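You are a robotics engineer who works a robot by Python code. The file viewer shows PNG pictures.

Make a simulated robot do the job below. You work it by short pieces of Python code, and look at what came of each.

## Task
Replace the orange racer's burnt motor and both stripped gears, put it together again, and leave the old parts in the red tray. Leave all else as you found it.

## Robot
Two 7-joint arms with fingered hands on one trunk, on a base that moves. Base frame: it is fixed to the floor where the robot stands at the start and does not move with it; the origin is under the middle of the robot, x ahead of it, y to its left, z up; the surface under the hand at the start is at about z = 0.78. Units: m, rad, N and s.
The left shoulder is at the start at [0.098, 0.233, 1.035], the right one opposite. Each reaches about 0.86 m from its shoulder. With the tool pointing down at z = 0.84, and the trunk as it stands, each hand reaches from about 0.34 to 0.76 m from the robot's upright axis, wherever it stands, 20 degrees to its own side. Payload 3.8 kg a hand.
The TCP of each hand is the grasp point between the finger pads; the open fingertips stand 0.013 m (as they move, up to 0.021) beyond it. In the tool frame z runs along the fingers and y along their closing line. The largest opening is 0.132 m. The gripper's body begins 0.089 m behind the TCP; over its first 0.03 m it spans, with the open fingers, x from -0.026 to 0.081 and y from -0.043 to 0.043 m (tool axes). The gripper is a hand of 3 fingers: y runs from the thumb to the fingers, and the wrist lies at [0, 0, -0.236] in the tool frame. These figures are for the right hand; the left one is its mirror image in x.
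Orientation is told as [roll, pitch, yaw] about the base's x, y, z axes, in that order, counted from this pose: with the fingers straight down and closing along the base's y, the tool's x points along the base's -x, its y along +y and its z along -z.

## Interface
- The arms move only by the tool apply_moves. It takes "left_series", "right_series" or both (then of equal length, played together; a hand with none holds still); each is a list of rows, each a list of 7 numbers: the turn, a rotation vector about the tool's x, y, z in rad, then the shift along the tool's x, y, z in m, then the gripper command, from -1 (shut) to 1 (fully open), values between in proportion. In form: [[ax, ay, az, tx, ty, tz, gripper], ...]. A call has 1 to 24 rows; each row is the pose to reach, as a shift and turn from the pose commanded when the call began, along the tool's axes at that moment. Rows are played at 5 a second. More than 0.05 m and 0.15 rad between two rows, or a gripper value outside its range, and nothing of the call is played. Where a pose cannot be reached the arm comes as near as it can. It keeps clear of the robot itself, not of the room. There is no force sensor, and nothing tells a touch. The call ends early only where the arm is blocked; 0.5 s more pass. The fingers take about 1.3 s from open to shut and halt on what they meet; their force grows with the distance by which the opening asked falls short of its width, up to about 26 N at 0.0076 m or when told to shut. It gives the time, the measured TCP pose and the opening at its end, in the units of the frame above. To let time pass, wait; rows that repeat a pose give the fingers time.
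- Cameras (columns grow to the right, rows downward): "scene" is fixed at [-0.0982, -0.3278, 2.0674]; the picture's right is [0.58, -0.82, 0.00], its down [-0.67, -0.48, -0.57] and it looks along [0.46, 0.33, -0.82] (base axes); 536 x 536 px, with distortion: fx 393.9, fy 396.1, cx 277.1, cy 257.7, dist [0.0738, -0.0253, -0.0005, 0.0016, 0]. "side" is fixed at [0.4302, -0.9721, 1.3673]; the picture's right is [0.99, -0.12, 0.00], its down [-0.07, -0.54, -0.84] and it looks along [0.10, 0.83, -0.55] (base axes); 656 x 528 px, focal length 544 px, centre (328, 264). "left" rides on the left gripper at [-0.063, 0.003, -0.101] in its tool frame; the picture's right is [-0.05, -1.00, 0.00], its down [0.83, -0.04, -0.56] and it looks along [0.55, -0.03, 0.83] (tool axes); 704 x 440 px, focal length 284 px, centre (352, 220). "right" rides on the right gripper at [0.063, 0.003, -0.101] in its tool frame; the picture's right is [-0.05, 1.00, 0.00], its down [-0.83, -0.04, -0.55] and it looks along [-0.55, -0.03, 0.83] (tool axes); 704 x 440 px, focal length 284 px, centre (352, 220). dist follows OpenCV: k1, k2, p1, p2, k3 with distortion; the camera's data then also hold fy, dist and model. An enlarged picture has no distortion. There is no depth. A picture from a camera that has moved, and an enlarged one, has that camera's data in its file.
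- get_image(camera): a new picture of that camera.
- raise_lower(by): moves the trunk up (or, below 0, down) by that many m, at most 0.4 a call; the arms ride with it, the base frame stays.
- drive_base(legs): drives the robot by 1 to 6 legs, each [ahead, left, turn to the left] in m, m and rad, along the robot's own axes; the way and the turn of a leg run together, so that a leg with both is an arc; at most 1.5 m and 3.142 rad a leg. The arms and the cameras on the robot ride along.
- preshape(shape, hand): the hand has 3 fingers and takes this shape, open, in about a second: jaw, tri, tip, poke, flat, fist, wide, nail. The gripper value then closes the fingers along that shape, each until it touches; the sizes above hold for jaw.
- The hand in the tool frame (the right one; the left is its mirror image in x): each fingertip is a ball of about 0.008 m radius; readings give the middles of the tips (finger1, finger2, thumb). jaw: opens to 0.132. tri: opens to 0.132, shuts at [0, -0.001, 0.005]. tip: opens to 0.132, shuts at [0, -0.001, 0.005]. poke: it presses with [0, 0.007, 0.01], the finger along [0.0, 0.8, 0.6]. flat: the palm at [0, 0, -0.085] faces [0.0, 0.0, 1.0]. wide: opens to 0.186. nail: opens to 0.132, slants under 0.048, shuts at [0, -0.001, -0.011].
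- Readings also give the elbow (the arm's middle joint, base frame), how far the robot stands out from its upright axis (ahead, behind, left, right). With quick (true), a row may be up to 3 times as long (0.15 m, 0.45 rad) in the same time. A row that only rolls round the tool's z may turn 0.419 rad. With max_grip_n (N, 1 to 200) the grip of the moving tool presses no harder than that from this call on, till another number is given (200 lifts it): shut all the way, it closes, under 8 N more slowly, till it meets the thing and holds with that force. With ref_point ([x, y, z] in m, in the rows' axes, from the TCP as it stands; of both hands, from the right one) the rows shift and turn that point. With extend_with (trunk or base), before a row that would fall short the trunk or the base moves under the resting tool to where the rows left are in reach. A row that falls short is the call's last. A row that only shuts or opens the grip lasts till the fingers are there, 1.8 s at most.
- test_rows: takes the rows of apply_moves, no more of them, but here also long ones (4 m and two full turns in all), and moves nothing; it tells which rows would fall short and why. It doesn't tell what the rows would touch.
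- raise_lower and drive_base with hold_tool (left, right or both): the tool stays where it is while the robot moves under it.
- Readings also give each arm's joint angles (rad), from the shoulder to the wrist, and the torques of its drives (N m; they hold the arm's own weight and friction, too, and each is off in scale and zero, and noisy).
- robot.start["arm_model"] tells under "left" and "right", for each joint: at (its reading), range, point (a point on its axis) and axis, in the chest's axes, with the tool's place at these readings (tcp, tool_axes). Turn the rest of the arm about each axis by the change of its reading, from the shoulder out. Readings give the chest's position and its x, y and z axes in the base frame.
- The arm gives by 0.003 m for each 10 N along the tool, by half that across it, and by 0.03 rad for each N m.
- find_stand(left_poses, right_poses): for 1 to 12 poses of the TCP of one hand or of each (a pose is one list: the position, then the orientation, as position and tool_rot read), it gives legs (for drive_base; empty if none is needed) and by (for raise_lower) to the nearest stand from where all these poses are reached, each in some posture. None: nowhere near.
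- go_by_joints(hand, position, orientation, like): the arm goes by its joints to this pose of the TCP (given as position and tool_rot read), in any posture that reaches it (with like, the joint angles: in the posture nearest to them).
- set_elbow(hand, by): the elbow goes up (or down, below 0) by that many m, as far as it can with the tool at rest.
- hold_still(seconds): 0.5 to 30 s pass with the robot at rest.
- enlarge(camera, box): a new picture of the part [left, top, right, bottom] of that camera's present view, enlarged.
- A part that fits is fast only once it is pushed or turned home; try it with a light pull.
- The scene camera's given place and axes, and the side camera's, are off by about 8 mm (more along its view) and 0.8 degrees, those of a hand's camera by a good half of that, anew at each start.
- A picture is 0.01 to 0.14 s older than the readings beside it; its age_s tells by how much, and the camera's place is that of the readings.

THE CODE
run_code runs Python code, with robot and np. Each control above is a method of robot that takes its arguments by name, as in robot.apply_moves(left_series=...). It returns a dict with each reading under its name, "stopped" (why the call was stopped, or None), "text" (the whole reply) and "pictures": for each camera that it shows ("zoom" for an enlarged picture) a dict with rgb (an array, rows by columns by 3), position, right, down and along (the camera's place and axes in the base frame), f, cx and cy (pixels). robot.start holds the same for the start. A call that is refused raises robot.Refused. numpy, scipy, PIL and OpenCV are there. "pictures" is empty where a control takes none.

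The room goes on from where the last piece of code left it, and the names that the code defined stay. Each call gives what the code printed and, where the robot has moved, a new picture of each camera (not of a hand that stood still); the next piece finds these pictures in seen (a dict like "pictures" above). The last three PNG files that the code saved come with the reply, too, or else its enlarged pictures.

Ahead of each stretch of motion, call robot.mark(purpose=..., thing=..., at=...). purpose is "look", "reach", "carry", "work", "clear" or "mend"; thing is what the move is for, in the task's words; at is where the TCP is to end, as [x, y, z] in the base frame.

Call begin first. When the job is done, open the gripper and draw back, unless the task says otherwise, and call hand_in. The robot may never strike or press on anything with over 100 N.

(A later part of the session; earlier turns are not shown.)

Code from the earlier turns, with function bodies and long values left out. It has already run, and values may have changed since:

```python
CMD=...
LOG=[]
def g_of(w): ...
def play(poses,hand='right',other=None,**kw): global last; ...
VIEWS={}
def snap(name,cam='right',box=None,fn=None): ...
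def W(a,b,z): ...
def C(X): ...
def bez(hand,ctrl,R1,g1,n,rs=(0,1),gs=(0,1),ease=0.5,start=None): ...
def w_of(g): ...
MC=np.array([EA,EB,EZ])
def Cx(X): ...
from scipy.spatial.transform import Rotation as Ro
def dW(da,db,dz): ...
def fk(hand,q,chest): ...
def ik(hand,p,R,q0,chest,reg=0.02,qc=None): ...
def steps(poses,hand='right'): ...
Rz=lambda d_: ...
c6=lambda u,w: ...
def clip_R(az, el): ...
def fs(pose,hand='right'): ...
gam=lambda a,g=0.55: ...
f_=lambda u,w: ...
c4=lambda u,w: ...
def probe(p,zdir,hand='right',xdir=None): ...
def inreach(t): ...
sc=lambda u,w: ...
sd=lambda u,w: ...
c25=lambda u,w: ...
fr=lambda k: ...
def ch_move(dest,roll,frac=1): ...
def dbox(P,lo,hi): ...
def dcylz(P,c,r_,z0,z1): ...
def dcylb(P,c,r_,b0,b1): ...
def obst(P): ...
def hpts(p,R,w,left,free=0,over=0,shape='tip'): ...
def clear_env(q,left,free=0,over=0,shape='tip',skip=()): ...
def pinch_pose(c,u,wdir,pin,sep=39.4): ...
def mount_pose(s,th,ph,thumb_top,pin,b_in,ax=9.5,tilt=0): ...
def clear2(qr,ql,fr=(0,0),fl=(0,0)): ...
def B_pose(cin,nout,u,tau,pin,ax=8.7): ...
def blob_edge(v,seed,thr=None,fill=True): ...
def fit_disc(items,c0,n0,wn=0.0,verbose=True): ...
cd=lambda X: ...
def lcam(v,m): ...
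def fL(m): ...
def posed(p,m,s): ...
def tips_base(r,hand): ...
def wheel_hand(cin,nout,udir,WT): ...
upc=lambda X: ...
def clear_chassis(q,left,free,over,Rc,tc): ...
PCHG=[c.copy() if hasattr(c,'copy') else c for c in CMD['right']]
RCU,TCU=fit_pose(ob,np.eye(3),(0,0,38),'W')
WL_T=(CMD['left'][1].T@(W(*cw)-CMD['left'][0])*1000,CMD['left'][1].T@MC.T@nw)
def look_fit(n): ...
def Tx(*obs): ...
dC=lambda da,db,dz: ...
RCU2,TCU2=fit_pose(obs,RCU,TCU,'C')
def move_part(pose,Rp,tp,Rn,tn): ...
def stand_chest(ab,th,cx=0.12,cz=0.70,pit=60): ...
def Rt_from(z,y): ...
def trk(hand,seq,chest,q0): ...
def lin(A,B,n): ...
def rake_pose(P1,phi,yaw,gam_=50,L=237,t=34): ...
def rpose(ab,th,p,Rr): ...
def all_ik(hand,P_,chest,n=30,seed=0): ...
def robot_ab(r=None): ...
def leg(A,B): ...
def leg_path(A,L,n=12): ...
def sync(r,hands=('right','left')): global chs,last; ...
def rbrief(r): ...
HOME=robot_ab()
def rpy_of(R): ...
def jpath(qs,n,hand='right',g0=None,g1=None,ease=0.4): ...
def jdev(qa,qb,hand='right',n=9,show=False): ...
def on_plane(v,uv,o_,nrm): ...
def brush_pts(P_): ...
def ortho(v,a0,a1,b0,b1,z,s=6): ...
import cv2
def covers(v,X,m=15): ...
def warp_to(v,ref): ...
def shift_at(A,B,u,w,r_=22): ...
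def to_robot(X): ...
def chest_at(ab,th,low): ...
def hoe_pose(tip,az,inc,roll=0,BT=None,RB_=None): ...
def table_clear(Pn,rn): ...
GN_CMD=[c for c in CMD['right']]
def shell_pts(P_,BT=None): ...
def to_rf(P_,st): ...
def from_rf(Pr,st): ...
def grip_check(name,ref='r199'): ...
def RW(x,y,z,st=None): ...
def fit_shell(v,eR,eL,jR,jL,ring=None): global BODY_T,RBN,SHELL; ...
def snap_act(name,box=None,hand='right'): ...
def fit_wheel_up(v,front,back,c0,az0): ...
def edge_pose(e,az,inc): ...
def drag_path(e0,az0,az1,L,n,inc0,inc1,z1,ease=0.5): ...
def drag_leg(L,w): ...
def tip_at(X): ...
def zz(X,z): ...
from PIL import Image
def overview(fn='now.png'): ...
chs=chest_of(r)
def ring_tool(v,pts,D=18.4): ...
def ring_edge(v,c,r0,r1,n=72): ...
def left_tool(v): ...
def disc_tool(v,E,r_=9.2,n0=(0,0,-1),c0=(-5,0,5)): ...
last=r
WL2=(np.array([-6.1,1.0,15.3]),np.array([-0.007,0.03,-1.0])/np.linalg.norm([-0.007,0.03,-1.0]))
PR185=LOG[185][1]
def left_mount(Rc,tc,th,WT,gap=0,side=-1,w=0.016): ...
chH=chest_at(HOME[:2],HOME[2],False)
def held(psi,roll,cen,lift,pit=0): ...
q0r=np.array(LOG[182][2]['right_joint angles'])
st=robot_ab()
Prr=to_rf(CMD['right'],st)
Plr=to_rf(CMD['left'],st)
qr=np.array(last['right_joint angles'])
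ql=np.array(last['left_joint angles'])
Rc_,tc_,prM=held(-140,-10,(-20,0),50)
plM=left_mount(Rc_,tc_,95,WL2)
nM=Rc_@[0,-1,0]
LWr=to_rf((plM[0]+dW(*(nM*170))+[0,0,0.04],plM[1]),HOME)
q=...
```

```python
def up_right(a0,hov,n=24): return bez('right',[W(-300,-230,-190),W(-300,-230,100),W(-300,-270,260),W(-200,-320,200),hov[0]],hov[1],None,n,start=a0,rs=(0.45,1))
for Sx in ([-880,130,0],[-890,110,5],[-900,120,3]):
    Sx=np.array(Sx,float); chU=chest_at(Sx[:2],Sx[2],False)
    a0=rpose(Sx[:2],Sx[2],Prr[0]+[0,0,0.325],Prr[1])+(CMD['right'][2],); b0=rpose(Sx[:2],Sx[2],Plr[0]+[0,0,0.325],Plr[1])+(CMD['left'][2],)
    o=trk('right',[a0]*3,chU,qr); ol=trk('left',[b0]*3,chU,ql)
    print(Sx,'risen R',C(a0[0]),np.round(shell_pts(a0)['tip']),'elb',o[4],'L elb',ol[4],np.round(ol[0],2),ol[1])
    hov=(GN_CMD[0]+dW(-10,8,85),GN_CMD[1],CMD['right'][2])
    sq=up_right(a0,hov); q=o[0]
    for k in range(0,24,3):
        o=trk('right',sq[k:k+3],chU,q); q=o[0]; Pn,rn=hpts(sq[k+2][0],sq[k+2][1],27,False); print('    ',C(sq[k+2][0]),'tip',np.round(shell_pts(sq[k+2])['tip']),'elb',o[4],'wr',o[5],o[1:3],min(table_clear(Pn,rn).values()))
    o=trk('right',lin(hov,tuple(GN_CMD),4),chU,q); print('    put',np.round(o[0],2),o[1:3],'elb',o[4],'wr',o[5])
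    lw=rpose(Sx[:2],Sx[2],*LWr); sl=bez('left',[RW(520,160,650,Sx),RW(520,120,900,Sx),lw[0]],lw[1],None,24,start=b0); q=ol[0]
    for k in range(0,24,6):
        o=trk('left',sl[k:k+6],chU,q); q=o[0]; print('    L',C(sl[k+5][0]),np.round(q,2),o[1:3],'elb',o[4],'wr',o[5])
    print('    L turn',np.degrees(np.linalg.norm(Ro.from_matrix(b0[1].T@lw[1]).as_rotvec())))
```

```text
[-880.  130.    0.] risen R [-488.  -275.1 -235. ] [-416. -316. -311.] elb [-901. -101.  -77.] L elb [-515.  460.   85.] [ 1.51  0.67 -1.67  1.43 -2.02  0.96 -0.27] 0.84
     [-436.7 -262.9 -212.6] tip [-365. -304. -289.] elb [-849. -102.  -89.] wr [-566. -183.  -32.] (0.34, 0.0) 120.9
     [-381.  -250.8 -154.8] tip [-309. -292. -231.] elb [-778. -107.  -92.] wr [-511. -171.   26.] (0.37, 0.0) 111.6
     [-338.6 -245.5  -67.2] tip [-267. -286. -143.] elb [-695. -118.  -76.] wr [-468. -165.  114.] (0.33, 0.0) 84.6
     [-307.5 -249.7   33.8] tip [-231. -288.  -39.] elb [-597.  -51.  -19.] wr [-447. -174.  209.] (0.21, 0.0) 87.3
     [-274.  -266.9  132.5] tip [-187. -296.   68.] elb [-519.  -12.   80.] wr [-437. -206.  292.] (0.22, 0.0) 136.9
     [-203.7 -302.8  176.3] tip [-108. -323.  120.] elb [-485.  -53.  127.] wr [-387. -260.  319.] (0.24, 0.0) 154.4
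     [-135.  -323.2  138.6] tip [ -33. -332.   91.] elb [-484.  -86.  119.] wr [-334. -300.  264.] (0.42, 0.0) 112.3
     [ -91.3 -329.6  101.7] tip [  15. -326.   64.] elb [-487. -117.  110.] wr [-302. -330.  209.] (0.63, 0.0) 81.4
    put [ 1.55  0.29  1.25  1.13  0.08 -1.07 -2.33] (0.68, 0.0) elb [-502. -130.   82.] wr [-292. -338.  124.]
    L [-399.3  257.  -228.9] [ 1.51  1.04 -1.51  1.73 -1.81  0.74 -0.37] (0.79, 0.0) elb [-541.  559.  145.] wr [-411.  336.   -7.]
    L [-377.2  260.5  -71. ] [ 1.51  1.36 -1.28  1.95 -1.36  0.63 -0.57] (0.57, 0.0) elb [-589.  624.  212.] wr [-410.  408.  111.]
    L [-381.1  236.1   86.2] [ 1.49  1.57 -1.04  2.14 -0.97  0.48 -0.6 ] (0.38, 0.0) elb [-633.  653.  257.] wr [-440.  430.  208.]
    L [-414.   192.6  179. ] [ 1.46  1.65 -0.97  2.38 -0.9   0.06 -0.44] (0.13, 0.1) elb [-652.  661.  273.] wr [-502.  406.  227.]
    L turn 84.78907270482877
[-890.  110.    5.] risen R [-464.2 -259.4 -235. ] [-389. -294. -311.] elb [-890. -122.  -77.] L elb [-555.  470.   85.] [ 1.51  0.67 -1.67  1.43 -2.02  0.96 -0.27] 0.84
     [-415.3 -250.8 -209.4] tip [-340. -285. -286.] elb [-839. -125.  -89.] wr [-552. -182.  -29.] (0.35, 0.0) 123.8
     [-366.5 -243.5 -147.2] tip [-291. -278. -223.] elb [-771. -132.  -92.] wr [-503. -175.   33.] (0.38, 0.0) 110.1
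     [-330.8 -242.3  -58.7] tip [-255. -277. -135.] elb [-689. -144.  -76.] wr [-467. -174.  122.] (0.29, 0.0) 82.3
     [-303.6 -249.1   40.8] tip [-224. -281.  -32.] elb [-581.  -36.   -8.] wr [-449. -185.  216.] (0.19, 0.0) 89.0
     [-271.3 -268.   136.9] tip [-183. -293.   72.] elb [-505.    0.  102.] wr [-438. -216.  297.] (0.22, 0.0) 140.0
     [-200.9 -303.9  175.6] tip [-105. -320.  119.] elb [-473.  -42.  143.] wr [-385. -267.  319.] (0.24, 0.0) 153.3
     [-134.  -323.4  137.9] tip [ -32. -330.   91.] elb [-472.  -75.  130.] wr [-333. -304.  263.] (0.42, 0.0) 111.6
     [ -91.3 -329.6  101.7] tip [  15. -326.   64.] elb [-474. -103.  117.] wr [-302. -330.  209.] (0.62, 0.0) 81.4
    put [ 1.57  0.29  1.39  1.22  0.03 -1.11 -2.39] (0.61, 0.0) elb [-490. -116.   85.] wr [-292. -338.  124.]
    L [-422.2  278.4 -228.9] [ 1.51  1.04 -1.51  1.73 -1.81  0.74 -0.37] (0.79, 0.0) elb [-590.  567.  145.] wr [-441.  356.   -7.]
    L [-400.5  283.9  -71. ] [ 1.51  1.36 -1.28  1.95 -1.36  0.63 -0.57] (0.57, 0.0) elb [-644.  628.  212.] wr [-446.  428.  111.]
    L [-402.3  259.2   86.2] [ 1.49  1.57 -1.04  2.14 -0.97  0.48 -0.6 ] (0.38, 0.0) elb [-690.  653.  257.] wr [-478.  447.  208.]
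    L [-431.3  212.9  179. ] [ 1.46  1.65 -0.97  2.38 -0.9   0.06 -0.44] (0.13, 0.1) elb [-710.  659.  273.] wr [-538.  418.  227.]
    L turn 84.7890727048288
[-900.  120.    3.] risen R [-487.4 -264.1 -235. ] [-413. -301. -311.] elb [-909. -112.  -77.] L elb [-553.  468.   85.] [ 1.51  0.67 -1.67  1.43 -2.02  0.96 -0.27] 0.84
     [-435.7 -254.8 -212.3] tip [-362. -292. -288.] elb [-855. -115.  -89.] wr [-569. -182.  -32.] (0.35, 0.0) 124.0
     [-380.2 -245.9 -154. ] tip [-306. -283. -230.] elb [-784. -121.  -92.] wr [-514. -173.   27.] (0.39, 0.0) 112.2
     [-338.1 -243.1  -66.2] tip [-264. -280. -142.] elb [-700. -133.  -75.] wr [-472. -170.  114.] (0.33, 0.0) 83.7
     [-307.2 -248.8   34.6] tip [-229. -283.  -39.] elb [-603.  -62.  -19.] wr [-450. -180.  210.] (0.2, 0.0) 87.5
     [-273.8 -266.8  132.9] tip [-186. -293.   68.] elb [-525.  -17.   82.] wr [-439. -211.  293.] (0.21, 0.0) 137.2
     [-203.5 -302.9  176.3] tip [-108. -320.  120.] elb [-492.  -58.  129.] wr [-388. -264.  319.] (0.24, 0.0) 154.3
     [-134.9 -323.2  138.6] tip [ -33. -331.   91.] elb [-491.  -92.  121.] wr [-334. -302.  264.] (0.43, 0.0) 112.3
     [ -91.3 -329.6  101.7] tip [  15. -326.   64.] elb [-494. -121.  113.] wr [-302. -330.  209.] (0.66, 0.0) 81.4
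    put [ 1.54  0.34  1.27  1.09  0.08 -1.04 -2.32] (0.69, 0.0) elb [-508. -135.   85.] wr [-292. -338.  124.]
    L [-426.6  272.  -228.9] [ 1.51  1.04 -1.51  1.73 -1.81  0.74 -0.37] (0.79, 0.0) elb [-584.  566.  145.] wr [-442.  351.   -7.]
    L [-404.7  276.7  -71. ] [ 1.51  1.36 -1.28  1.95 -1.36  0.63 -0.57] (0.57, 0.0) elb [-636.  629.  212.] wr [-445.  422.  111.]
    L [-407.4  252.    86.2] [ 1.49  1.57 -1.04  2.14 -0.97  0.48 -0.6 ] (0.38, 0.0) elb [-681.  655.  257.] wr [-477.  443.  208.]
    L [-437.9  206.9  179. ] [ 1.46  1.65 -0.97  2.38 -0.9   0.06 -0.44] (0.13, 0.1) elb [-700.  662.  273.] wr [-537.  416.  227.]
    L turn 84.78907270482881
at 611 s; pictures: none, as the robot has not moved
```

```python
Sx=np.array([-885.,125,2]); chU=chest_at(Sx[:2],Sx[2],False); chs_now=chs; chs=chU
a0=rpose(Sx[:2],Sx[2],Prr[0]+[0,0,0.325],Prr[1])+(CMD['right'][2],); qa=trk('right',[a0]*3,chU,qr)[0]; print(np.round(qa,2))
Rh=MC.T@Ro.from_euler('y',14,degrees=True).as_matrix()@MC@GN_CMD[1]
for hov in ((W(-200,-310,150),Rh,0),(W(-240,-290,150),Rh,0)):
  sols=[o for o in all_ik('right',hov,chU,30) if o[0][5]<0]
  for o in sols:
    qb=o[0]; cl=1e9; ct_=1e9
    for s in np.linspace(0,1,21):
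        p_,R_,pts=fk('right',qa+(qb-qa)*s,chU); Pn,rn=hpts(p_,R_,27,False); tp=shell_pts((p_,R_))['tip']; el=Cx(pts[3]); wr=Cx(pts[5])
        arm=np.array([el+(wr-el)*t for t in np.linspace(0,1,6)])
        cl=min(cl,min(table_clear(np.vstack([Pn,arm]),np.r_[rn,[50]*6]).values())); ct_=min(ct_,min(table_clear(tp[None],np.array([30.])).values()))
    oo=trk('right',lin(hov,tuple(GN_CMD),8),chU,qb)
    print(C(hov[0]),np.round(qb,2),o[1],'elb',o[4],'dev',jdev(qa,qb)[0],'clear',cl,ct_,'| put',np.round(oo[0],2),oo[4])
chs=chs_now
```

```text
[ 0.17 -0.06  0.38  2.12 -0.11 -1.07 -1.03]
[-200. -310.  150.] [ 1.04  1.13  0.2   1.67  0.88 -1.44 -1.08] 0.57 elb [-612. -360.  125.] dev 91 clear -0.8 -30.0 | put [ 1.1   0.87  0.09  1.13  0.77 -0.74 -1.42] [-584. -301.   68.]
[-200. -310.  150.] [ 2.29  0.19  1.8   1.71 -0.85 -1.43 -2.75] 0.21 elb [-467.  -25.  294.] dev 164 clear -13.6 -30.0 | put [ 1.86  0.3   1.84  1.15 -0.25 -1.05 -2.76] [-465.  -97.  163.]
[-200. -310.  150.] [ 2.3   0.19  1.82  1.71 -0.87 -1.42 -2.77] 0.01 elb [-468.  -25.  299.] dev 168 clear -15.0 -30.0 | put [ 1.86  0.3   1.84  1.15 -0.25 -1.05 -2.76] [-465.  -97.  163.]
[-200. -310.  150.] [ 1.87  1.78 -1.33  1.71  1.34 -0.74 -0.72] 0.78 elb [-663. -400.  319.] dev 334 clear 28.0 -30.0 | put [ 1.55  1.37 -1.3   1.15  0.85 -0.21 -0.43] [-575. -357.  219.]
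[-200. -310.  150.] [-0.9   2.08  1.39  1.55  1.41 -0.68 -0.75] 0.24 elb [-666. -387.  332.] dev 392 clear -50.0 -30.0 | put [-1.15  2.57  0.98  0.91 -1.16 -0.09  2.08] [-556. -302.  266.]
[-200. -310.  150.] [-0.9   2.08  1.39  1.55  1.41 -0.68 -0.75] 0.18 elb [-666. -387.  332.] dev 392 clear -50.0 -30.0 | put [-1.15  2.57  0.98  0.91 -1.16 -0.09  2.08] [-556. -302.  266.]
[-200. -310.  150.] [-0.34  2.14  0.72  1.57  1.54 -0.55 -0.72] 0.43 elb [-665. -375.  362.] dev 229 clear -50.0 -30.0 | put [-1.15  2.57  0.98  0.91 -1.16 -0.09  2.08] [-556. -302.  266.]
[-200. -310.  150.] [-0.07  2.27  0.3   1.59  1.71 -0.4  -0.74] 0.3 elb [-660. -352.  398.] dev 135 clear -42.0 -30.0 | put [-1.15  2.57  0.98  0.91 -1.16 -0.09  2.08] [-556. -302.  266.]
[-200. -310.  150.] [ 2.91  0.67  2.57  1.71 -1.28 -0.65  3.  ] 0.0 elb [-546. -136.  482.] dev 393 clear -24.9 -30.0 | put [ 2.2   0.55  2.53  1.14 -0.63 -0.85  3.  ] [-457. -138.  274.]
[-240. -290.  150.] [ 0.94  1.11  0.29  1.86  0.88 -1.52 -1.  ] 0.48 elb [-632. -367.  110.] dev 76 clear -9.3 -13.9 | put [ 1.1   0.86  0.11  1.13  0.76 -0.75 -1.44] [-583. -299.   66.]
[-240. -290.  150.] [ 2.21  0.08  1.69  1.91 -0.79 -1.59 -2.75] 0.2 elb [-472.    1.  264.] dev 146 clear -12.8 -30.0 | put [ 1.86  0.3   1.84  1.15 -0.25 -1.05 -2.75] [-465.  -97.  163.]
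[-240. -290.  150.] [ 1.96  1.88 -1.43  1.91  1.25 -0.76 -0.57] 0.61 elb [-692. -407.  329.] dev 349 clear 27.5 -30.0 | put [ 1.62  1.38 -1.41  1.15  0.76 -0.18 -0.29] [-572. -355.  229.]
[-240. -290.  150.] [-0.9   1.98  1.42  1.76  1.28 -0.74 -0.59] 0.25 elb [-695. -401.  332.] dev 374 clear -49.3 -30.0 | put [-1.15  2.57  0.98  0.91 -1.18 -0.09  2.1 ] [-556. -302.  266.]
[-240. -290.  150.] [-0.9   1.98  1.43  1.76  1.28 -0.74 -0.59] 0.2 elb [-695. -401.  332.] dev 374 clear -49.3 -30.0 | put [-1.15  2.57  0.98  0.91 -1.18 -0.09  2.1 ] [-556. -302.  266.]
[-240. -290.  150.] [-0.75  1.99  1.27  1.77  1.29 -0.73 -0.58] 0.4 elb [-695. -400.  334.] dev 336 clear -50.0 -30.0 | put [-1.15  2.57  0.98  0.91 -1.18 -0.09  2.1 ] [-556. -302.  266.]
[-240. -290.  150.] [-0.13  2.02  0.61  1.79  1.34 -0.67 -0.56] 0.55 elb [-695. -396.  349.] dev 170 clear -42.0 -30.0 | put [-1.15  2.57  0.98  0.91 -1.18 -0.09  2.1 ] [-556. -302.  266.]
[-240. -290.  150.] [ 0.25  2.28 -0.    1.82  1.48 -0.38 -0.46] 0.28 elb [-688. -354.  418.] dev 59 clear -30.0 6.9 | put [-1.15  2.57  0.98  0.91 -1.19 -0.09  2.11] [-556. -302.  266.]
[-240. -290.  150.] [ 2.91  0.5   2.43  1.89 -1.18 -0.82  3.  ] 0.0 elb [-544.  -84.  481.] dev 358 clear -20.0 -30.0 | put [ 2.2   0.55  2.53  1.14 -0.63 -0.85  3.  ] [-457. -138.  274.]
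[-240. -290.  150.] [ 2.91  0.5   2.43  1.89 -1.18 -0.82  3.  ] 0.0 elb [-544.  -84.  481.] dev 358 clear -20.0 -30.0 | put [ 2.2   0.55  2.53  1.14 -0.63 -0.85  3.  ] [-457. -138.  274.]
at 611 s; pictures: none, as the robot has not moved
```

```python
def arm_clear(q,ch,hand='right'):
    p_,R_,pts=fk(hand,q,ch); el=Cx(pts[3]); wr=Cx(pts[5]); sh=Cx(pts[1]); Pn,rn=hpts(p_,R_,27,hand=='left')
    arm=np.array([el+(wr-el)*t for t in np.linspace(0,1,6)]+[el+(sh-el)*t for t in (0.33,0.66)])
    return min(table_clear(np.vstack([Pn[:],arm]),np.r_[rn,[50]*8]).values())
def up_right(a0,hov,n=24,aa=-300,bb=-230): return bez('right',[W(aa,bb,-190),W(aa,bb,100),W(aa,bb-40,260),W(-200,-320,200),hov[0]],hov[1],None,n,start=a0,rs=(0.35,1))
hov=(GN_CMD[0]+dW(-10,8,85),GN_CMD[1],CMD['right'][2])
for Sx in ([-860,135,-8],[-870,140,-14],[-860,120,-12]):
  for bb in (-250,-170):
    Sx=np.array(Sx,float); chU=chest_at(Sx[:2],Sx[2],False)
    a0=rpose(Sx[:2],Sx[2],Prr[0]+[0,0,0.325],Prr[1])+(CMD['right'][2],); q=trk('right',[a0]*3,chU,qr)[0]; cl=arm_clear(q,chU); mm=9; els=[]
    sq=up_right(a0,hov,24,-310,bb); ct_=min(min(table_clear(shell_pts(s)['tip'][None],np.array([25.])).values()) for s in [a0]+sq)
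    for k in range(0,24,2):
        o=trk('right',sq[k:k+2],chU,q); q=o[0]; cl=min(cl,arm_clear(q,chU)); mm=min(mm,o[1]); els.append(o[4][1])
    o=trk('right',lin(hov,tuple(GN_CMD),4),chU,q); print(Sx,bb,C(a0[0]),'clear',cl,ct_,'margin',mm,els,'put',np.round(o[0],2),o[4])
```

```text
[-860.  135.   -8.] -250 [-528.2 -320.7 -235. ] clear 63.9 24.4 margin 0.21 [np.float64(-89.0), np.float64(-89.0), np.float64(-90.0), np.float64(-96.0), np.float64(-110.0), np.float64(-115.0), np.float64(-70.0), np.float64(-54.0), np.float64(-83.0), np.float64(-103.0), np.float64(-122.0), np.float64(-142.0)] put [ 1.53  0.23  1.03  1.06  0.16 -1.01 -2.21] [-522. -152.   76.]
[-860.  135.   -8.] -170 [-528.2 -320.7 -235. ] clear 81.4 38.6 margin 0.2 [np.float64(-80.0), np.float64(-67.0), np.float64(-60.0), np.float64(-56.0), np.float64(-61.0), np.float64(-60.0), np.float64(-32.0), np.float64(-27.0), np.float64(-70.0), np.float64(-101.0), np.float64(-126.0), np.float64(-146.0)] put [ 1.52  0.24  0.99  1.05  0.18 -1.01 -2.19] [-524. -156.   73.]
[-870.  140.  -14.] -250 [-587.7 -347.9 -235. ] clear 61.2 17.7 margin 0.23 [np.float64(-76.0), np.float64(-74.0), np.float64(-73.0), np.float64(-76.0), np.float64(-88.0), np.float64(-107.0), np.float64(-122.0), np.float64(-122.0), np.float64(-147.0), np.float64(-163.0), np.float64(-178.0), np.float64(-194.0)] put [ 1.56  0.32  0.65  0.76  0.34 -0.82 -2.05] [-557. -201.   98.]
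[-870.  140.  -14.] -170 [-587.7 -347.9 -235. ] clear 73.7 38.6 margin 0.23 [np.float64(-68.0), np.float64(-56.0), np.float64(-58.0), np.float64(-59.0), np.float64(-63.0), np.float64(-74.0), np.float64(-72.0), np.float64(-74.0), np.float64(-114.0), np.float64(-144.0), np.float64(-167.0), np.float64(-187.0)] put [ 1.57  0.31  0.7   0.76  0.31 -0.82 -2.08] [-554. -197.  100.]
[-860.  120.  -12.] -250 [-560.8 -357.8 -235. ] clear 60.1 18.7 margin 0.22 [np.float64(-97.0), np.float64(-92.0), np.float64(-89.0), np.float64(-90.0), np.float64(-100.0), np.float64(-118.0), np.float64(-104.0), np.float64(-89.0), np.float64(-118.0), np.float64(-138.0), np.float64(-156.0), np.float64(-175.0)] put [ 1.51  0.21  0.8   0.98  0.22 -0.93 -2.08] [-543. -183.   73.]
[-860.  120.  -12.] -170 [-560.8 -357.8 -235. ] clear 60.3 38.6 margin 0.21 [np.float64(-88.0), np.float64(-76.0), np.float64(-76.0), np.float64(-75.0), np.float64(-77.0), np.float64(-86.0), np.float64(-65.0), np.float64(-61.0), np.float64(-103.0), np.float64(-134.0), np.float64(-158.0), np.float64(-178.0)] put [ 1.51  0.22  0.78  0.98  0.23 -0.93 -2.06] [-544. -186.   72.]
at 611 s; pictures: none, as the robot has not moved
```

```python
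def swivel(hand,q,ch,dz,out=None):
    p_,R_,pts=fk(hand,q,ch); z0=pts[3][2]; res=[]
    for sg in (1,-1):
        qq=np.array(q); nprev=None
        for i in range(200):
            J=np.array([np.r_[(fk(hand,qq+np.eye(7)[j]*1e-4,ch)[0]-fk(hand,qq,ch)[0]),Ro.from_matrix(fk(hand,qq+np.eye(7)[j]*1e-4,ch)[1]@fk(hand,qq,ch)[1].T).as_rotvec()]/1e-4 for j in range(7)]).T
            n=np.linalg.svd(J)[2][-1]; n=n*sg*np.sign(n[np.abs(n).argmax()]) if nprev is None else n*np.sign(n@nprev); nprev=n
            qq=ik(hand,p_,R_,qq+0.06*n,ch)[0]; e=fk(hand,qq,ch)[2][3]
            if (e[2]-z0)*np.sign(dz)>=abs(dz): res.append((i,qq,np.round(C(e)))); break
            if i>40: break
    return res
Sx=np.array([-880.,125,0]); chU=chest_at(Sx[:2],Sx[2],False)
a0=rpose(Sx[:2],Sx[2],Prr[0]+[0,0,0.325],Prr[1])+(CMD['right'][2],); qa=trk('right',[a0]*3,chU,qr)[0]
sq=up_right(a0,hov,24,-310,-240)
for dz in (0.01,0.025,0.05):
    rs_=swivel('right',qa,chU,dz); print(dz,[(i,e) for i,q_,e in rs_])
    q=min(rs_,key=lambda x:x[2][1])[1]; cl=arm_clear(q,chU); mm=9; els=[]
    for k in range(0,24,2):
        o=trk('right',sq[k:k+2],chU,q); q=o[0]; cl=min(cl,arm_clear(q,chU)); mm=min(mm,o[1]); els.append((int(o[4][1]),int(o[4][2])))
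    o=trk('right',lin(hov,tuple(GN_CMD),4),chU,q); print('   clear',cl,'margin',mm,els,'put',np.round(o[0],2),o[4])
```

```text
0.01 [(6, array([-916., -177.,  -67.]))]
   clear 16.2 margin 0.14 [(-178, -77), (-180, -84), (-184, -85), (-190, -78), (-201, -62), (-245, -28), (-345, 64), (-353, 100), (-348, 113), (-337, 106), (-326, 99), (-317, 96)] put [ 1.13  0.85  0.05  1.12  0.76 -0.73 -1.42] [-584. -302.   70.]
0.025 [(11, array([-915., -229.,  -52.]))]
   clear -4.6 margin 0.2 [(-229, -62), (-231, -70), (-234, -70), (-238, -62), (-253, -44), (-317, 15), (-353, 73), (-357, 104), (-351, 117), (-340, 110), (-329, 102), (-320, 98)] put [ 1.13  0.86  0.03  1.12  0.77 -0.72 -1.4 ] [-584. -305.   72.]
0.05 [(17, array([-902., -288.,  -26.]))]
   clear -10.1 margin 0.23 [(-287, -36), (-287, -43), (-289, -42), (-292, -33), (-302, -14), (-334, 30), (-355, 75), (-359, 106), (-352, 118), (-341, 111), (-330, 103), (-321, 99)] put [ 1.13  0.86  0.02  1.12  0.77 -0.72 -1.4 ] [-585. -306.   72.]
at 611 s; pictures: none, as the robot has not moved
```

```python
for Sx in ([-865.,175,-4],[-865,190,-8]):
    Sx=np.array(Sx,float); chU=chest_at(Sx[:2],Sx[2],False)
    a0=rpose(Sx[:2],Sx[2],Prr[0]+[0,0,0.325],Prr[1])+(CMD['right'][2],); qa=trk('right',[a0]*3,chU,qr)[0]
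    sq=up_right(a0,hov,24,-305,-200); ct_=min(min(table_clear(shell_pts(s)['tip'][None],np.array([25.])).values()) for s in [a0]+sq); print(Sx,C(a0[0]),'tip clear',ct_)
    for dz in (0,0.015,0.04):
        q=min(swivel('right',qa,chU,dz),key=lambda x:x[2][1])[1] if dz else qa; cl=arm_clear(q,chU); mm=9; els=[]
        for k in range(0,24,2):
            o=trk('right',sq[k:k+2],chU,q); q=o[0]; cl=min(cl,arm_clear(q,chU)); mm=min(mm,o[1]); els.append((int(o[4][1]),int(o[4][2])))
        o=trk('right',lin(hov,tuple(GN_CMD),4),chU,q); print('  ',dz,'clear',cl,'margin',mm,els[4:],'put',np.round(o[0],2),o[4])
Sx=np.array([-865.,178,-5]); Lg=leg(st,Sx); print(Lg)
for s_ in leg_path(st,Lg,6):
    pr_=rpose(s_[:2],s_[2],*Prr); pl_=rpose(s_[:2],s_[2],*Plr); print(np.round(s_),'R',C(pr_[0]),'tip',np.round(shell_pts(pr_)['tip']),'L',C(pl_[0]))
```

```text
[-865.  175.   -4.] [-502.3 -256.5 -235. ] tip clear 38.6
   0 clear 81.4 margin 0.2 [(-80, -68), (-58, -38), (-3, 32), (-3, 100), (-41, 122), (-68, 123), (-92, 120), (-113, 120)] put [ 1.57  0.35  1.23  0.99  0.13 -1.05 -2.37] [-502. -127.   95.]
   0.015 clear 39.9 margin 0.13 [(-162, -60), (-166, -36), (-288, 53), (-306, 96), (-305, 111), (-296, 108), (-285, 104), (-275, 104)] put [ 1.22  0.81  0.08  0.97  0.88 -0.73 -1.65] [-577. -258.   81.]
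   0.04 clear 31.4 margin 0.21 [(-231, -30), (-283, 26), (-310, 76), (-317, 107), (-314, 120), (-305, 116), (-293, 111), (-281, 109)] put [ 1.22  0.84  0.03  0.97  0.92 -0.7  -1.62] [-579. -264.   85.]
[-865.  190.   -8.] [-533.2 -265.7 -235. ] tip clear 38.6
   0 clear 81.4 margin 0.2 [(-61, -66), (-72, -40), (-37, 11), (-29, 75), (-66, 104), (-92, 110), (-114, 114), (-136, 121)] put [ 1.57  0.4   1.05  0.8   0.23 -0.95 -2.29] [-524. -150.  104.]
   0.015 clear 81.4 margin 0.13 [(-144, -60), (-144, -38), (-116, -4), (-65, 57), (-90, 90), (-112, 98), (-130, 103), (-148, 112)] put [ 1.53  0.43  0.93  0.8   0.31 -0.93 -2.23] [-530. -159.   98.]
   0.04 clear 49.1 margin 0.21 [(-206, -37), (-242, 4), (-282, 61), (-291, 96), (-290, 116), (-281, 116), (-269, 116), (-257, 119)] put [ 1.37  0.76  0.03  0.79  0.94 -0.69 -1.79] [-573. -239.  101.]
[-0.10421498831380062, 0.029927538873487328, 0.7887017125457035]
[-789.  105.  -50.] R [-848.8 -455.3 -560. ] tip [-834. -537. -636.] L [-415.3 -173.1 -657.8]
[-797.  121.  -43.] R [-783.2 -442.4 -560. ] tip [-758. -521. -636.] L [-390.4 -105.7 -657.8]
[-807.  136.  -35.] R [-719.8 -421.  -560. ] tip [-684. -496. -636.] L [-374.5  -35.7 -657.8]
[-819.  149.  -28.] R [-659.8 -391.4 -560. ] tip [-615. -461. -636.] L [-368.    35.8 -657.8]
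[-833.  161.  -20.] R [-604.2 -354.2 -560. ] tip [-551. -417. -636.] L [-370.9  107.5 -657.8]
[-849.  170.  -13.] R [-553.9 -310.1 -560. ] tip [-492. -366. -636.] L [-383.1  178.2 -657.8]
[-865.  178.   -5.] R [-509.8 -259.8 -560. ] tip [-442. -307. -636.] L [-404.6  246.8 -657.8]
at 611 s; pictures: none, as the robot has not moved
```

```python
robot.mark(purpose='mend',thing='fallen front wheel and racer body, back to the table',at=[float(x) for x in GN_CMD[0]])
r=robot.drive_base(legs=[leg(robot_ab(),Sx)]); sync(r); rbrief(r)
snap('l221','left',[256,150,448,270],'b.png'); disc_tool('l221',ring_edge('l221',(324,207,0.88),66,96),c0=(-5,0,3))
```

```text
t 613.7 stopped None robot [-869.7  182.    -5.4] out [0.546, 0.294, 0.426, 0.448] trunk [-0.001, 0.481] chest [-0.1208, 0.2316, 0.7103] [ 0.622 -0.26  -0.738]
  right [-509.6 -260.8 -558.5] elbow [-904.9  -47.3 -368.2] q [0.22, -0.052, 0.405, 2.234, -0.051, -0.948, -0.99] w 0.0289
  left [-400.6  245.2 -658.1] elbow [-412.7  492.4 -255.7] q [1.684, 0.808, -1.655, 1.672, -2.236, 1.045, -0.051] w 0.0181
l221 tool [-4.21  1.88  2.9 ] [-0.034  0.041 -0.999] table [-395.7  247.5 -661.1]
at 614 s; pictures: scene, right, left, side, b.png
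```

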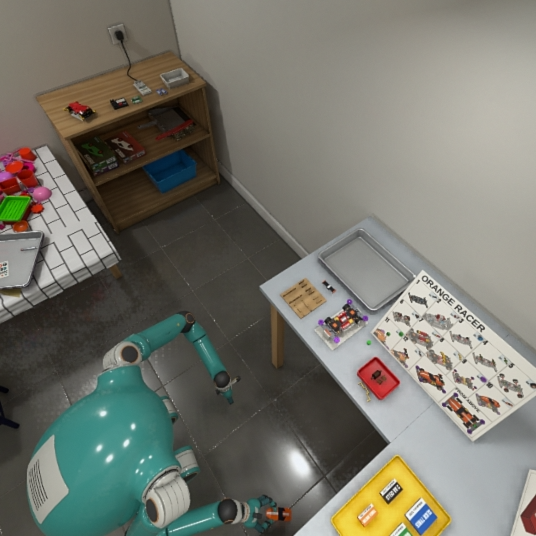

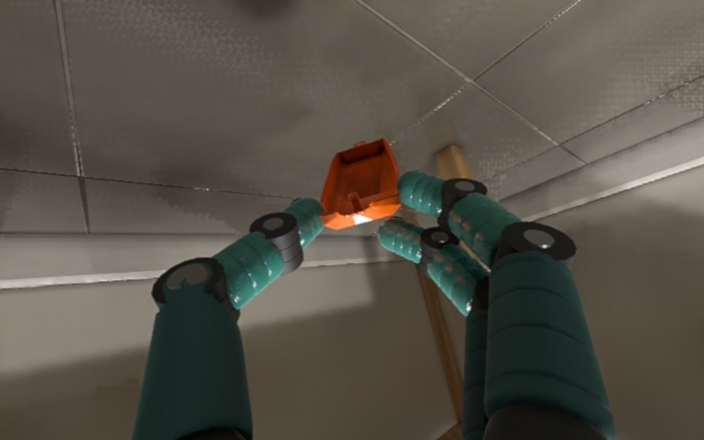

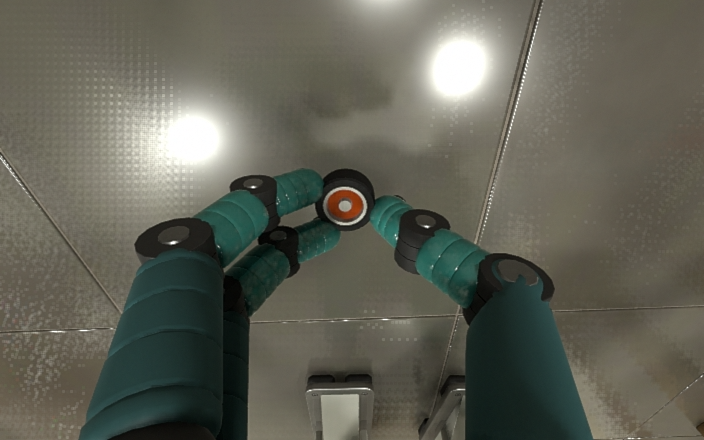

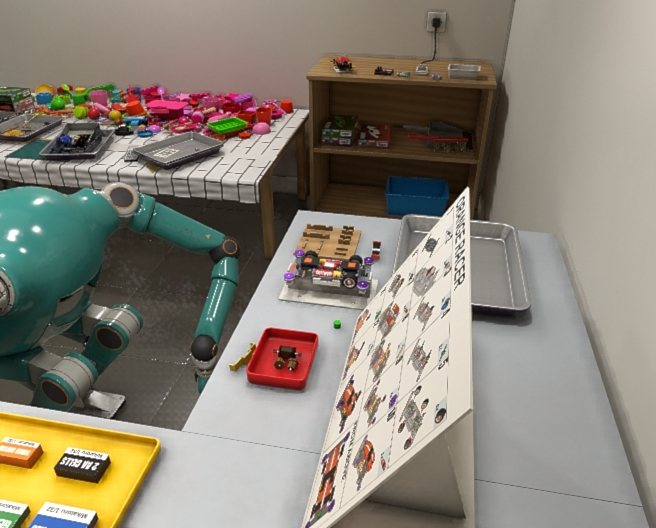

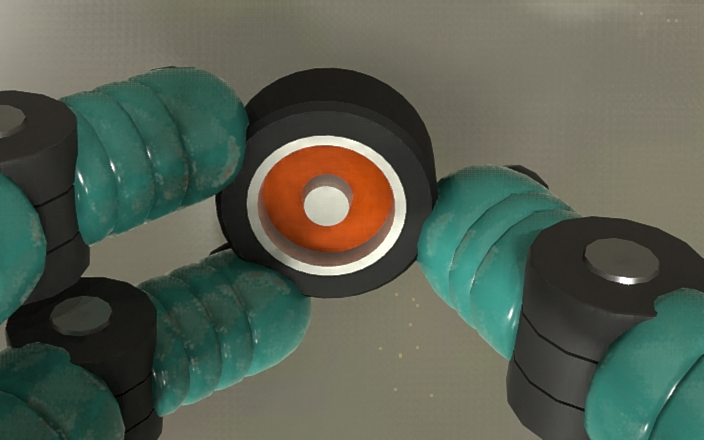

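```python
def ell(v,c=(324,207,0.88)):
    E=ring_edge(v,c,66,96,180); (cx,cy),(d1,d2),an=cv2.fitEllipse(E.astype(np.float32)); return np.round([cx,cy,d1,d2,an],2)
for v in ('l218','l219','l221'): print(v,ell(v))
for i in range(3):
    snap('tmp','left',[256,150,448,270]); print(ell('tmp'))
A=VIEWS['l219']['rgb'].astype(float); B=VIEWS['l221']['rgb'].astype(float)
Im=np.stack([A.mean(2),B.mean(2),B.mean(2)],2)[40:340,180:500]; Image.fromarray((255*(Im/255)**0.6).astype(np.uint8)).resize((1280,1200),Image.LANCZOS).save('a.png')
```

```text
l218 [321.36 207.56 138.38 159.63  99.29]
l219 [326.58 207.71 137.79 159.49  95.47]
l221 [325.97 205.04 139.77 159.44  95.4 ]
[325.97 205.05 139.78 159.45  95.39]
[325.97 205.04 139.77 159.46  95.41]
[325.97 205.04 139.78 159.45  95.4 ]
at 614 s; pictures: a.png
```

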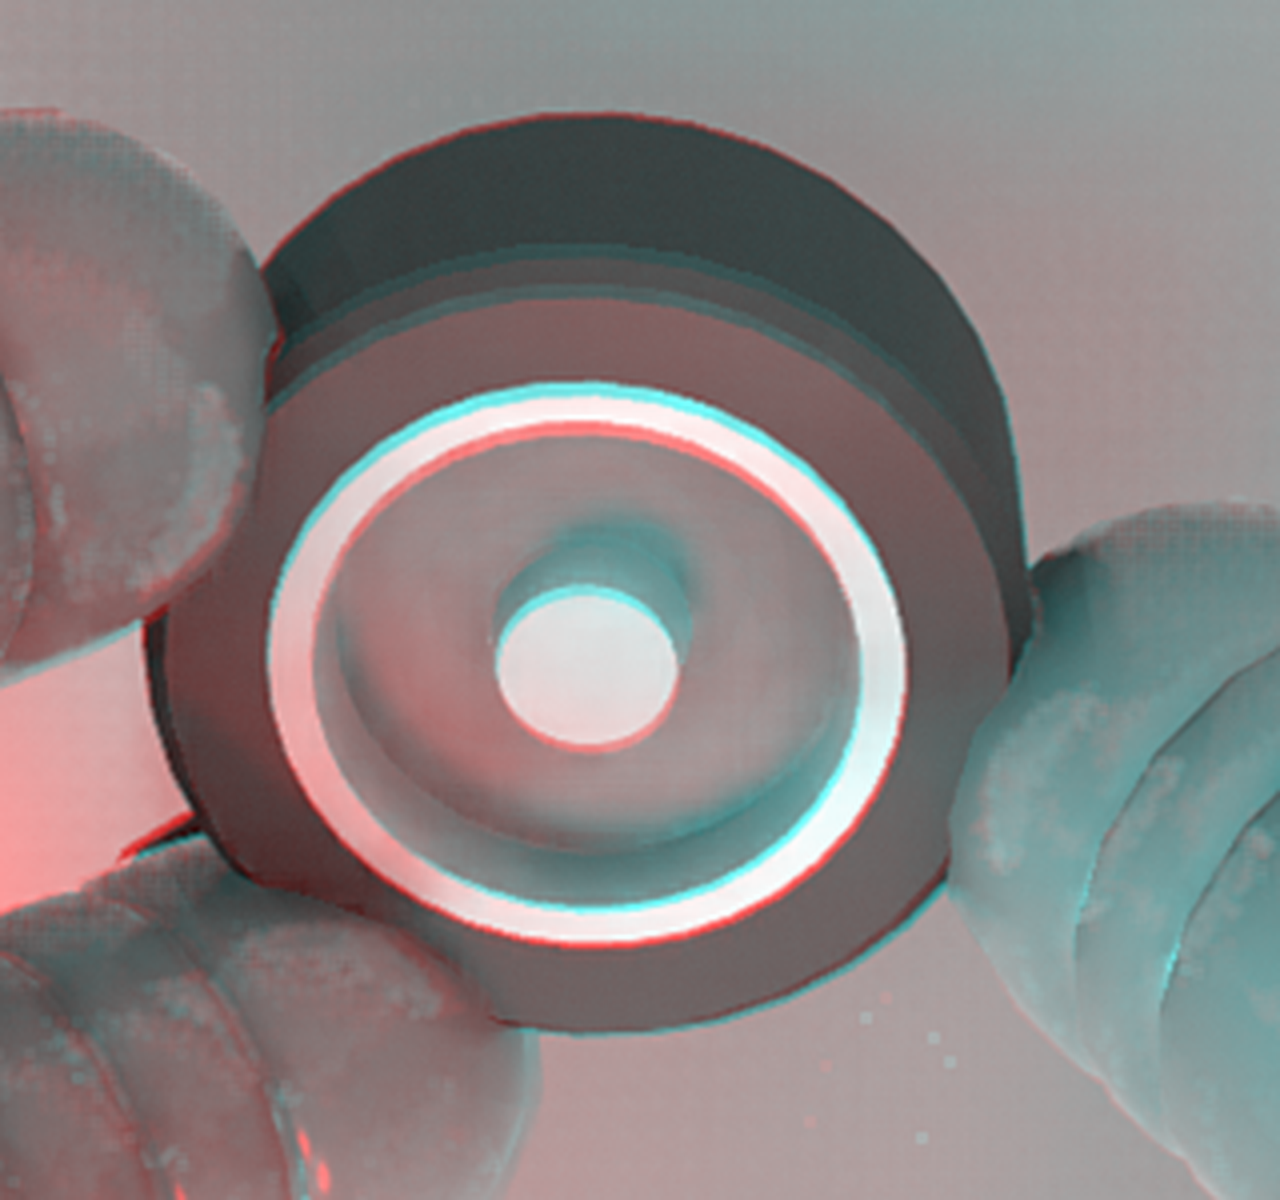

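```python
p0_,R0_,g0_=CMD['left']
r=play(lin(CMD['left'],(p0_+[0,0,0.05],R0_,g0_),6),'left',max_grip_n=5); print(r['left_fingertips'])
snap('l222','left',[256,150,448,270],'b.png'); print(ell('l222')); disc_tool('l222',ring_edge('l222',(324,207,0.88),66,96),c0=(-5,0,3))
```

```text
t 615.4 left pos [0.222 0.205 0.172] err mm [ 0.1  1.5 -0.1] rot err mrad [0. 0. 0.] w 0.0167 stopped None
[[-0.0121, 0.0189, 0.0043], [0.012, 0.0133, 0.005], [0.0004, -0.0184, 0.0051]]
[332.3  204.11 137.12 158.56  92.51]
l222 tool [-4.04  1.12  3.47] [-0.005  0.022 -1.   ] table [-396.4  249.1 -612.4]
at 615 s; pictures: scene, left, side, b.png
```

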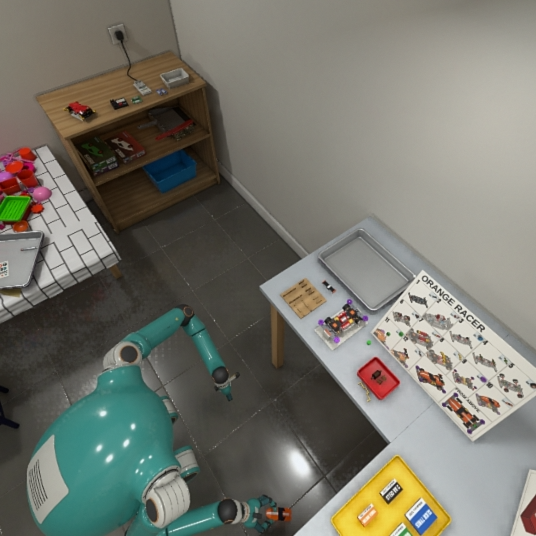

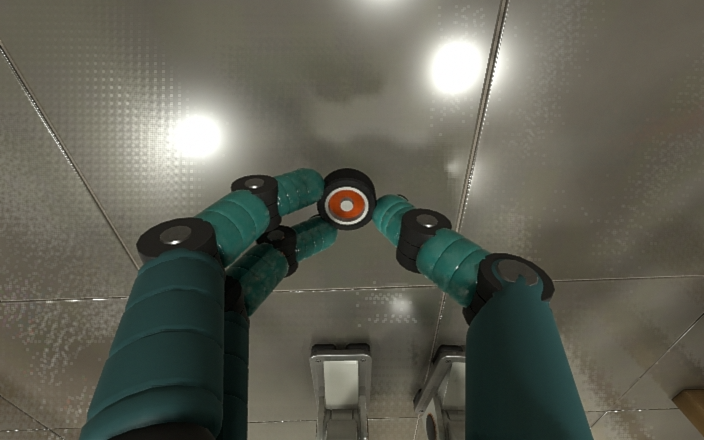

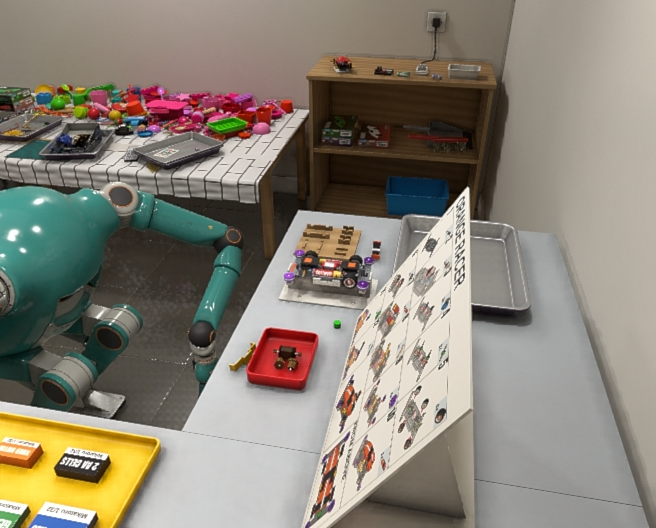

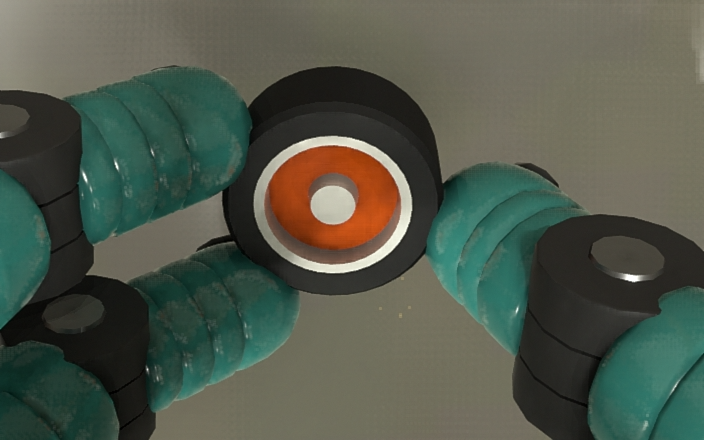

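```python
r=robot.hold_still(seconds=3); last=r; print(r['left_fingertips'],r['left_grip_width'])
snap('l223','left',[256,150,448,270],'b.png'); print(ell('l222'),ell('l223')); disc_tool('l223',ring_edge('l223',(330,205,0.88),66,96),c0=(-5,0,3))
```

```text
[[-0.0121, 0.0189, 0.0043], [0.012, 0.0133, 0.005], [0.0003, -0.0181, 0.0043]] 0.0167
[332.3  204.11 137.12 158.56  92.51] [331.71 203.87 137.35 158.5   92.89]
l223 tool [-4.05  1.2   3.52] [-0.01   0.025 -1.   ] table [-396.5  249.  -612.6]
at 618 s; pictures: scene, side, b.png
```

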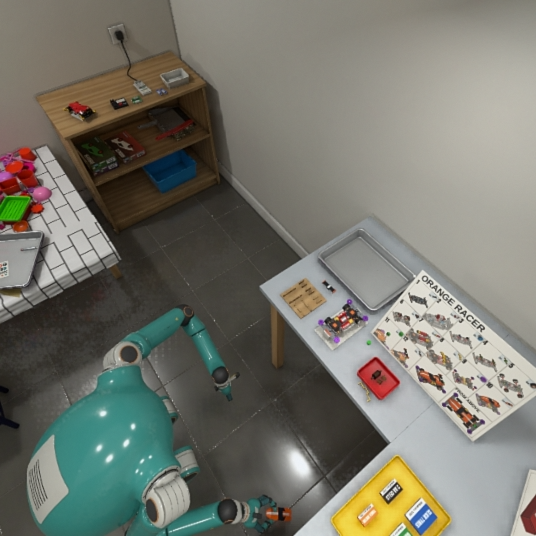

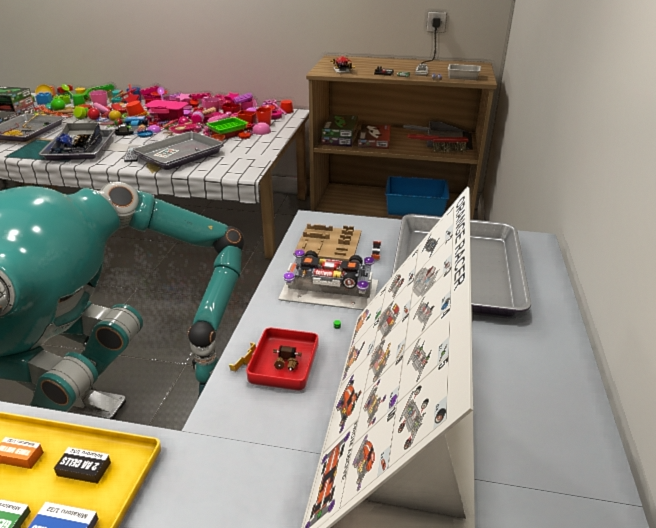

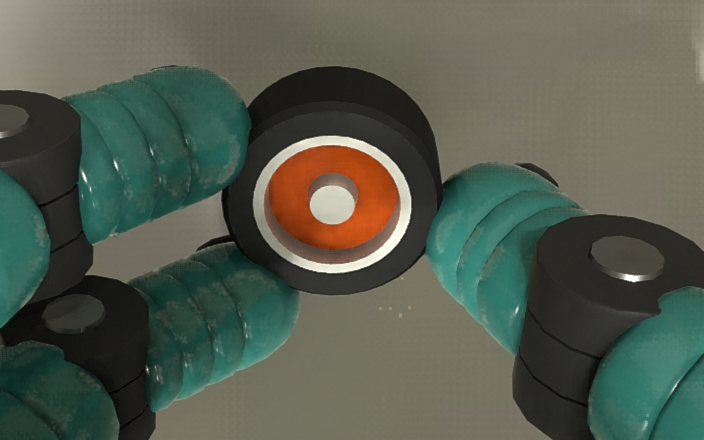

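```python
r=robot.raise_lower(by=0.325); sync(r); rbrief(r)
def wheel_check(name):
    snap(name,'left',[256,150,448,270],'b.png'); print(ell(name,(330,205,0.88))); return disc_tool(name,ring_edge(name,(330,205,0.88),66,96),c0=(-5,0,3))
wheel_check('l224')
```

```text
t 622.9 stopped None robot [-869.7  182.1   -5.3] out [0.545, 0.283, 0.424, 0.448] trunk [-0.326, 0.156] chest [-0.1945, 0.2642, 1.0248] [ 0.792 -0.331 -0.513]
  right [-509.6 -260.5 -236.4] elbow [-928.  -131.7  -62.2] q [0.108, 0.23, 0.171, 2.103, -0.122, -1.103, -0.674] w 0.0289
  left [-401.1  246.4 -282.7] elbow [-492.3  503.9   73.9] q [1.395, 0.73, -1.375, 1.562, -2.11, 1.211, -0.333] w 0.0167
[331.65 204.18 137.47 158.55  92.93]
l224 tool [-3.99  1.22  3.52] [-0.013  0.025 -1.   ] table [-396.7  247.6 -288.4]
at 623 s; pictures: scene, right, left, side, b.png
```

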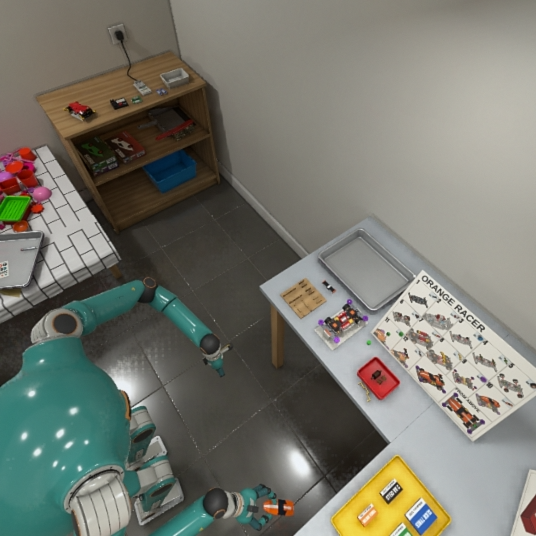

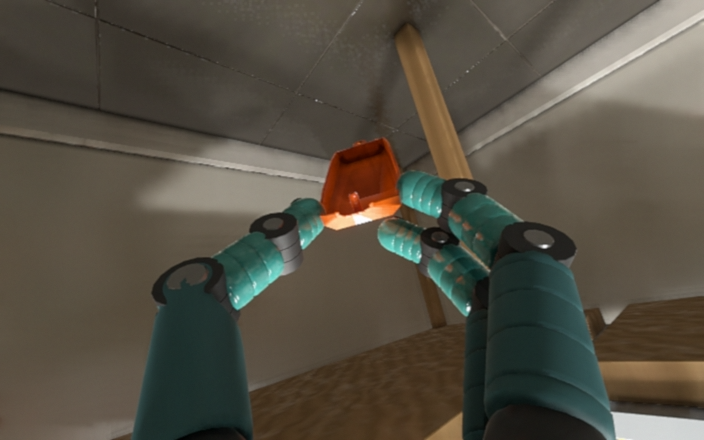

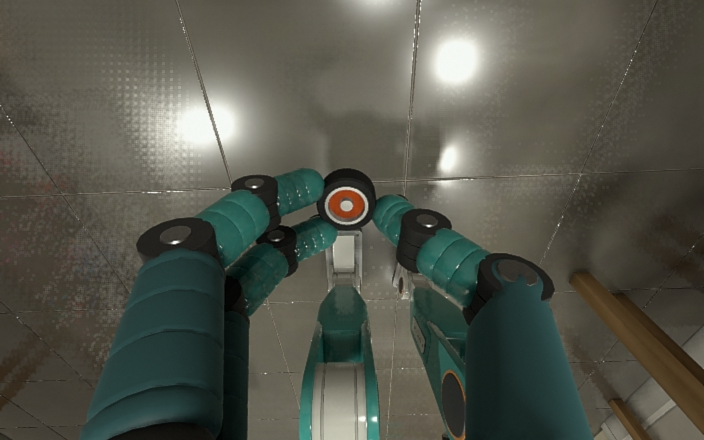

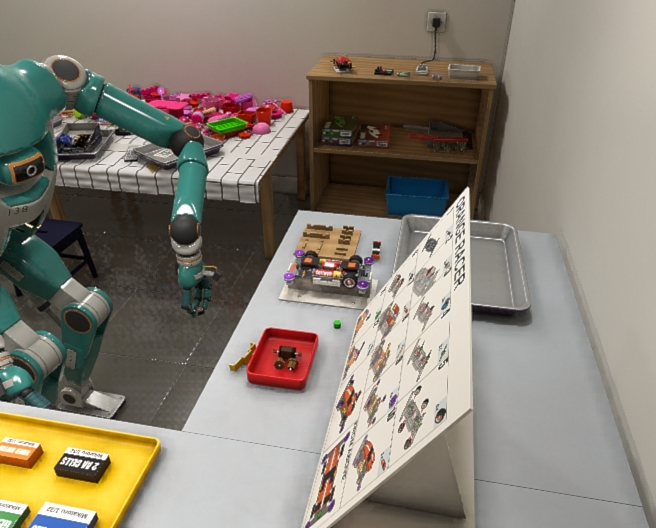

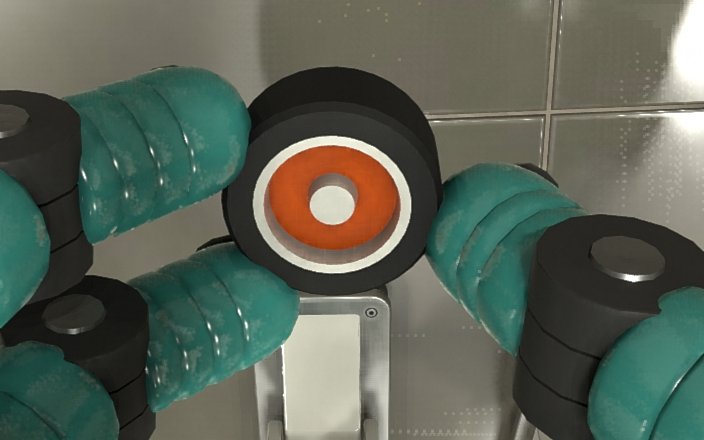

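```python
st=robot_ab(); qr=np.array(last['right_joint angles']); ql=np.array(last['left_joint angles'])
hov=(GN_CMD[0]+dW(-10,8,85),GN_CMD[1],CMD['right'][2])
sq=up_right(tuple(CMD['right']),hov,24,-305,-200); print(steps(sq))
for dz in (0,0.025):
    q=min(swivel('right',qr,chs,dz),key=lambda x:x[2][1])[1] if dz else qr; cl=arm_clear(q,chs); mm=9; els=[]
    for k in range(0,24,1):
        o=trk('right',sq[k:k+1],chs,q); q=o[0]; cl=min(cl,arm_clear(q,chs)); mm=min(mm,o[1]); els.append((int(o[4][1]),int(o[4][2])))
    o=trk('right',lin(hov,tuple(GN_CMD),4),chs,q); print('  ',dz,'clear',cl,'margin',mm,els[8::2],'put',np.round(o[0],2),o[4])
Rv=rpose(HOME[:2],HOME[2],(0,0,0),to_rf(CMD['left'],st)[1])[1]
Rw_=lin((np.zeros(3),Rv,0),(np.zeros(3),plM[1],0),10)[6][1]
LWr=to_rf((W(-95,190,165),Rw_),HOME); lw=rpose(st[:2],st[2],*LWr); print(np.round(LWr[0],3))
sl=bez('left',[RW(520,130,700),lw[0]],lw[1],None,24); q=ql; print(steps(sl,'left'))
for k in range(0,24,6):
    o=trk('left',sl[k:k+6],chs,q); q=o[0]; print('    L',C(sl[k+5][0]),np.round(q,2),o[1:3],'elb',o[4],'wr',o[5])
pre=left_mount(Rc_,tc_,95,WL2,30)
o=trk('left',lin((W(-95,190,165),Rw_,0),pre,10)+lin(pre,plM,3),chH,q); print('mount',np.round(o[0],2),o[1:])
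print(min(clear2(a,b,(1,7),(1,7))[0] for a,b in zip(sq,sl)))
```

```text
(np.float64(0.036999152803783096), np.float64(0.04976113602170899))
   0 clear 53.7 margin 0.13 [(-146, -68), (-156, -48), (-199, -9), (-284, 71), (-290, 100), (-285, 106), (-275, 105), (-265, 106)] put [ 1.28  0.78  0.11  0.89  0.88 -0.73 -1.74] [-574. -244.   87.]
   0.025 clear 38.1 margin 0.21 [(-210, -44), (-234, -15), (-285, 46), (-300, 86), (-303, 113), (-297, 117), (-286, 113), (-274, 112)] put [ 1.28  0.81  0.04  0.89  0.93 -0.7  -1.71] [-576. -251.   91.]
[0.497 0.061 0.945]
(np.float64(0.023774731547711477), np.float64(0.04321919609842979))
    L [-378.7  249.8 -192.7] [ 1.39  0.97 -1.2   1.78 -1.92  1.12 -0.36] (0.73, 0.0) elb [-498.  569.  115.] wr [-380.  306.   37.]
    L [-361.7  241.1  -58.5] [ 1.44  1.17 -0.99  1.95 -1.64  1.08 -0.34] (0.56, 0.0) elb [-510.  614.  170.] wr [-370.  350.  151.]
    L [-361.2  218.4   75.2] [ 1.5   1.29 -0.79  2.05 -1.41  1.02 -0.24] (0.46, 0.0) elb [-520.  635.  211.] wr [-381.  374.  252.]
    L [-368.8  196.3  165. ] [ 1.5   1.35 -0.65  2.13 -1.31  0.86 -0.09] (0.38, 0.0) elb [-532.  648.  227.] wr [-404.  387.  300.]
mount [ 1.3   0.8  -0.74  2.04 -2.2   0.53  0.41] (0.35, 0.0, array([-534.,  238.,  236.]), array([-352.,  452.,   76.]), array([-167.,  231.,  158.]))
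331.5
at 623 s; pictures: none, as the robot has not moved
```

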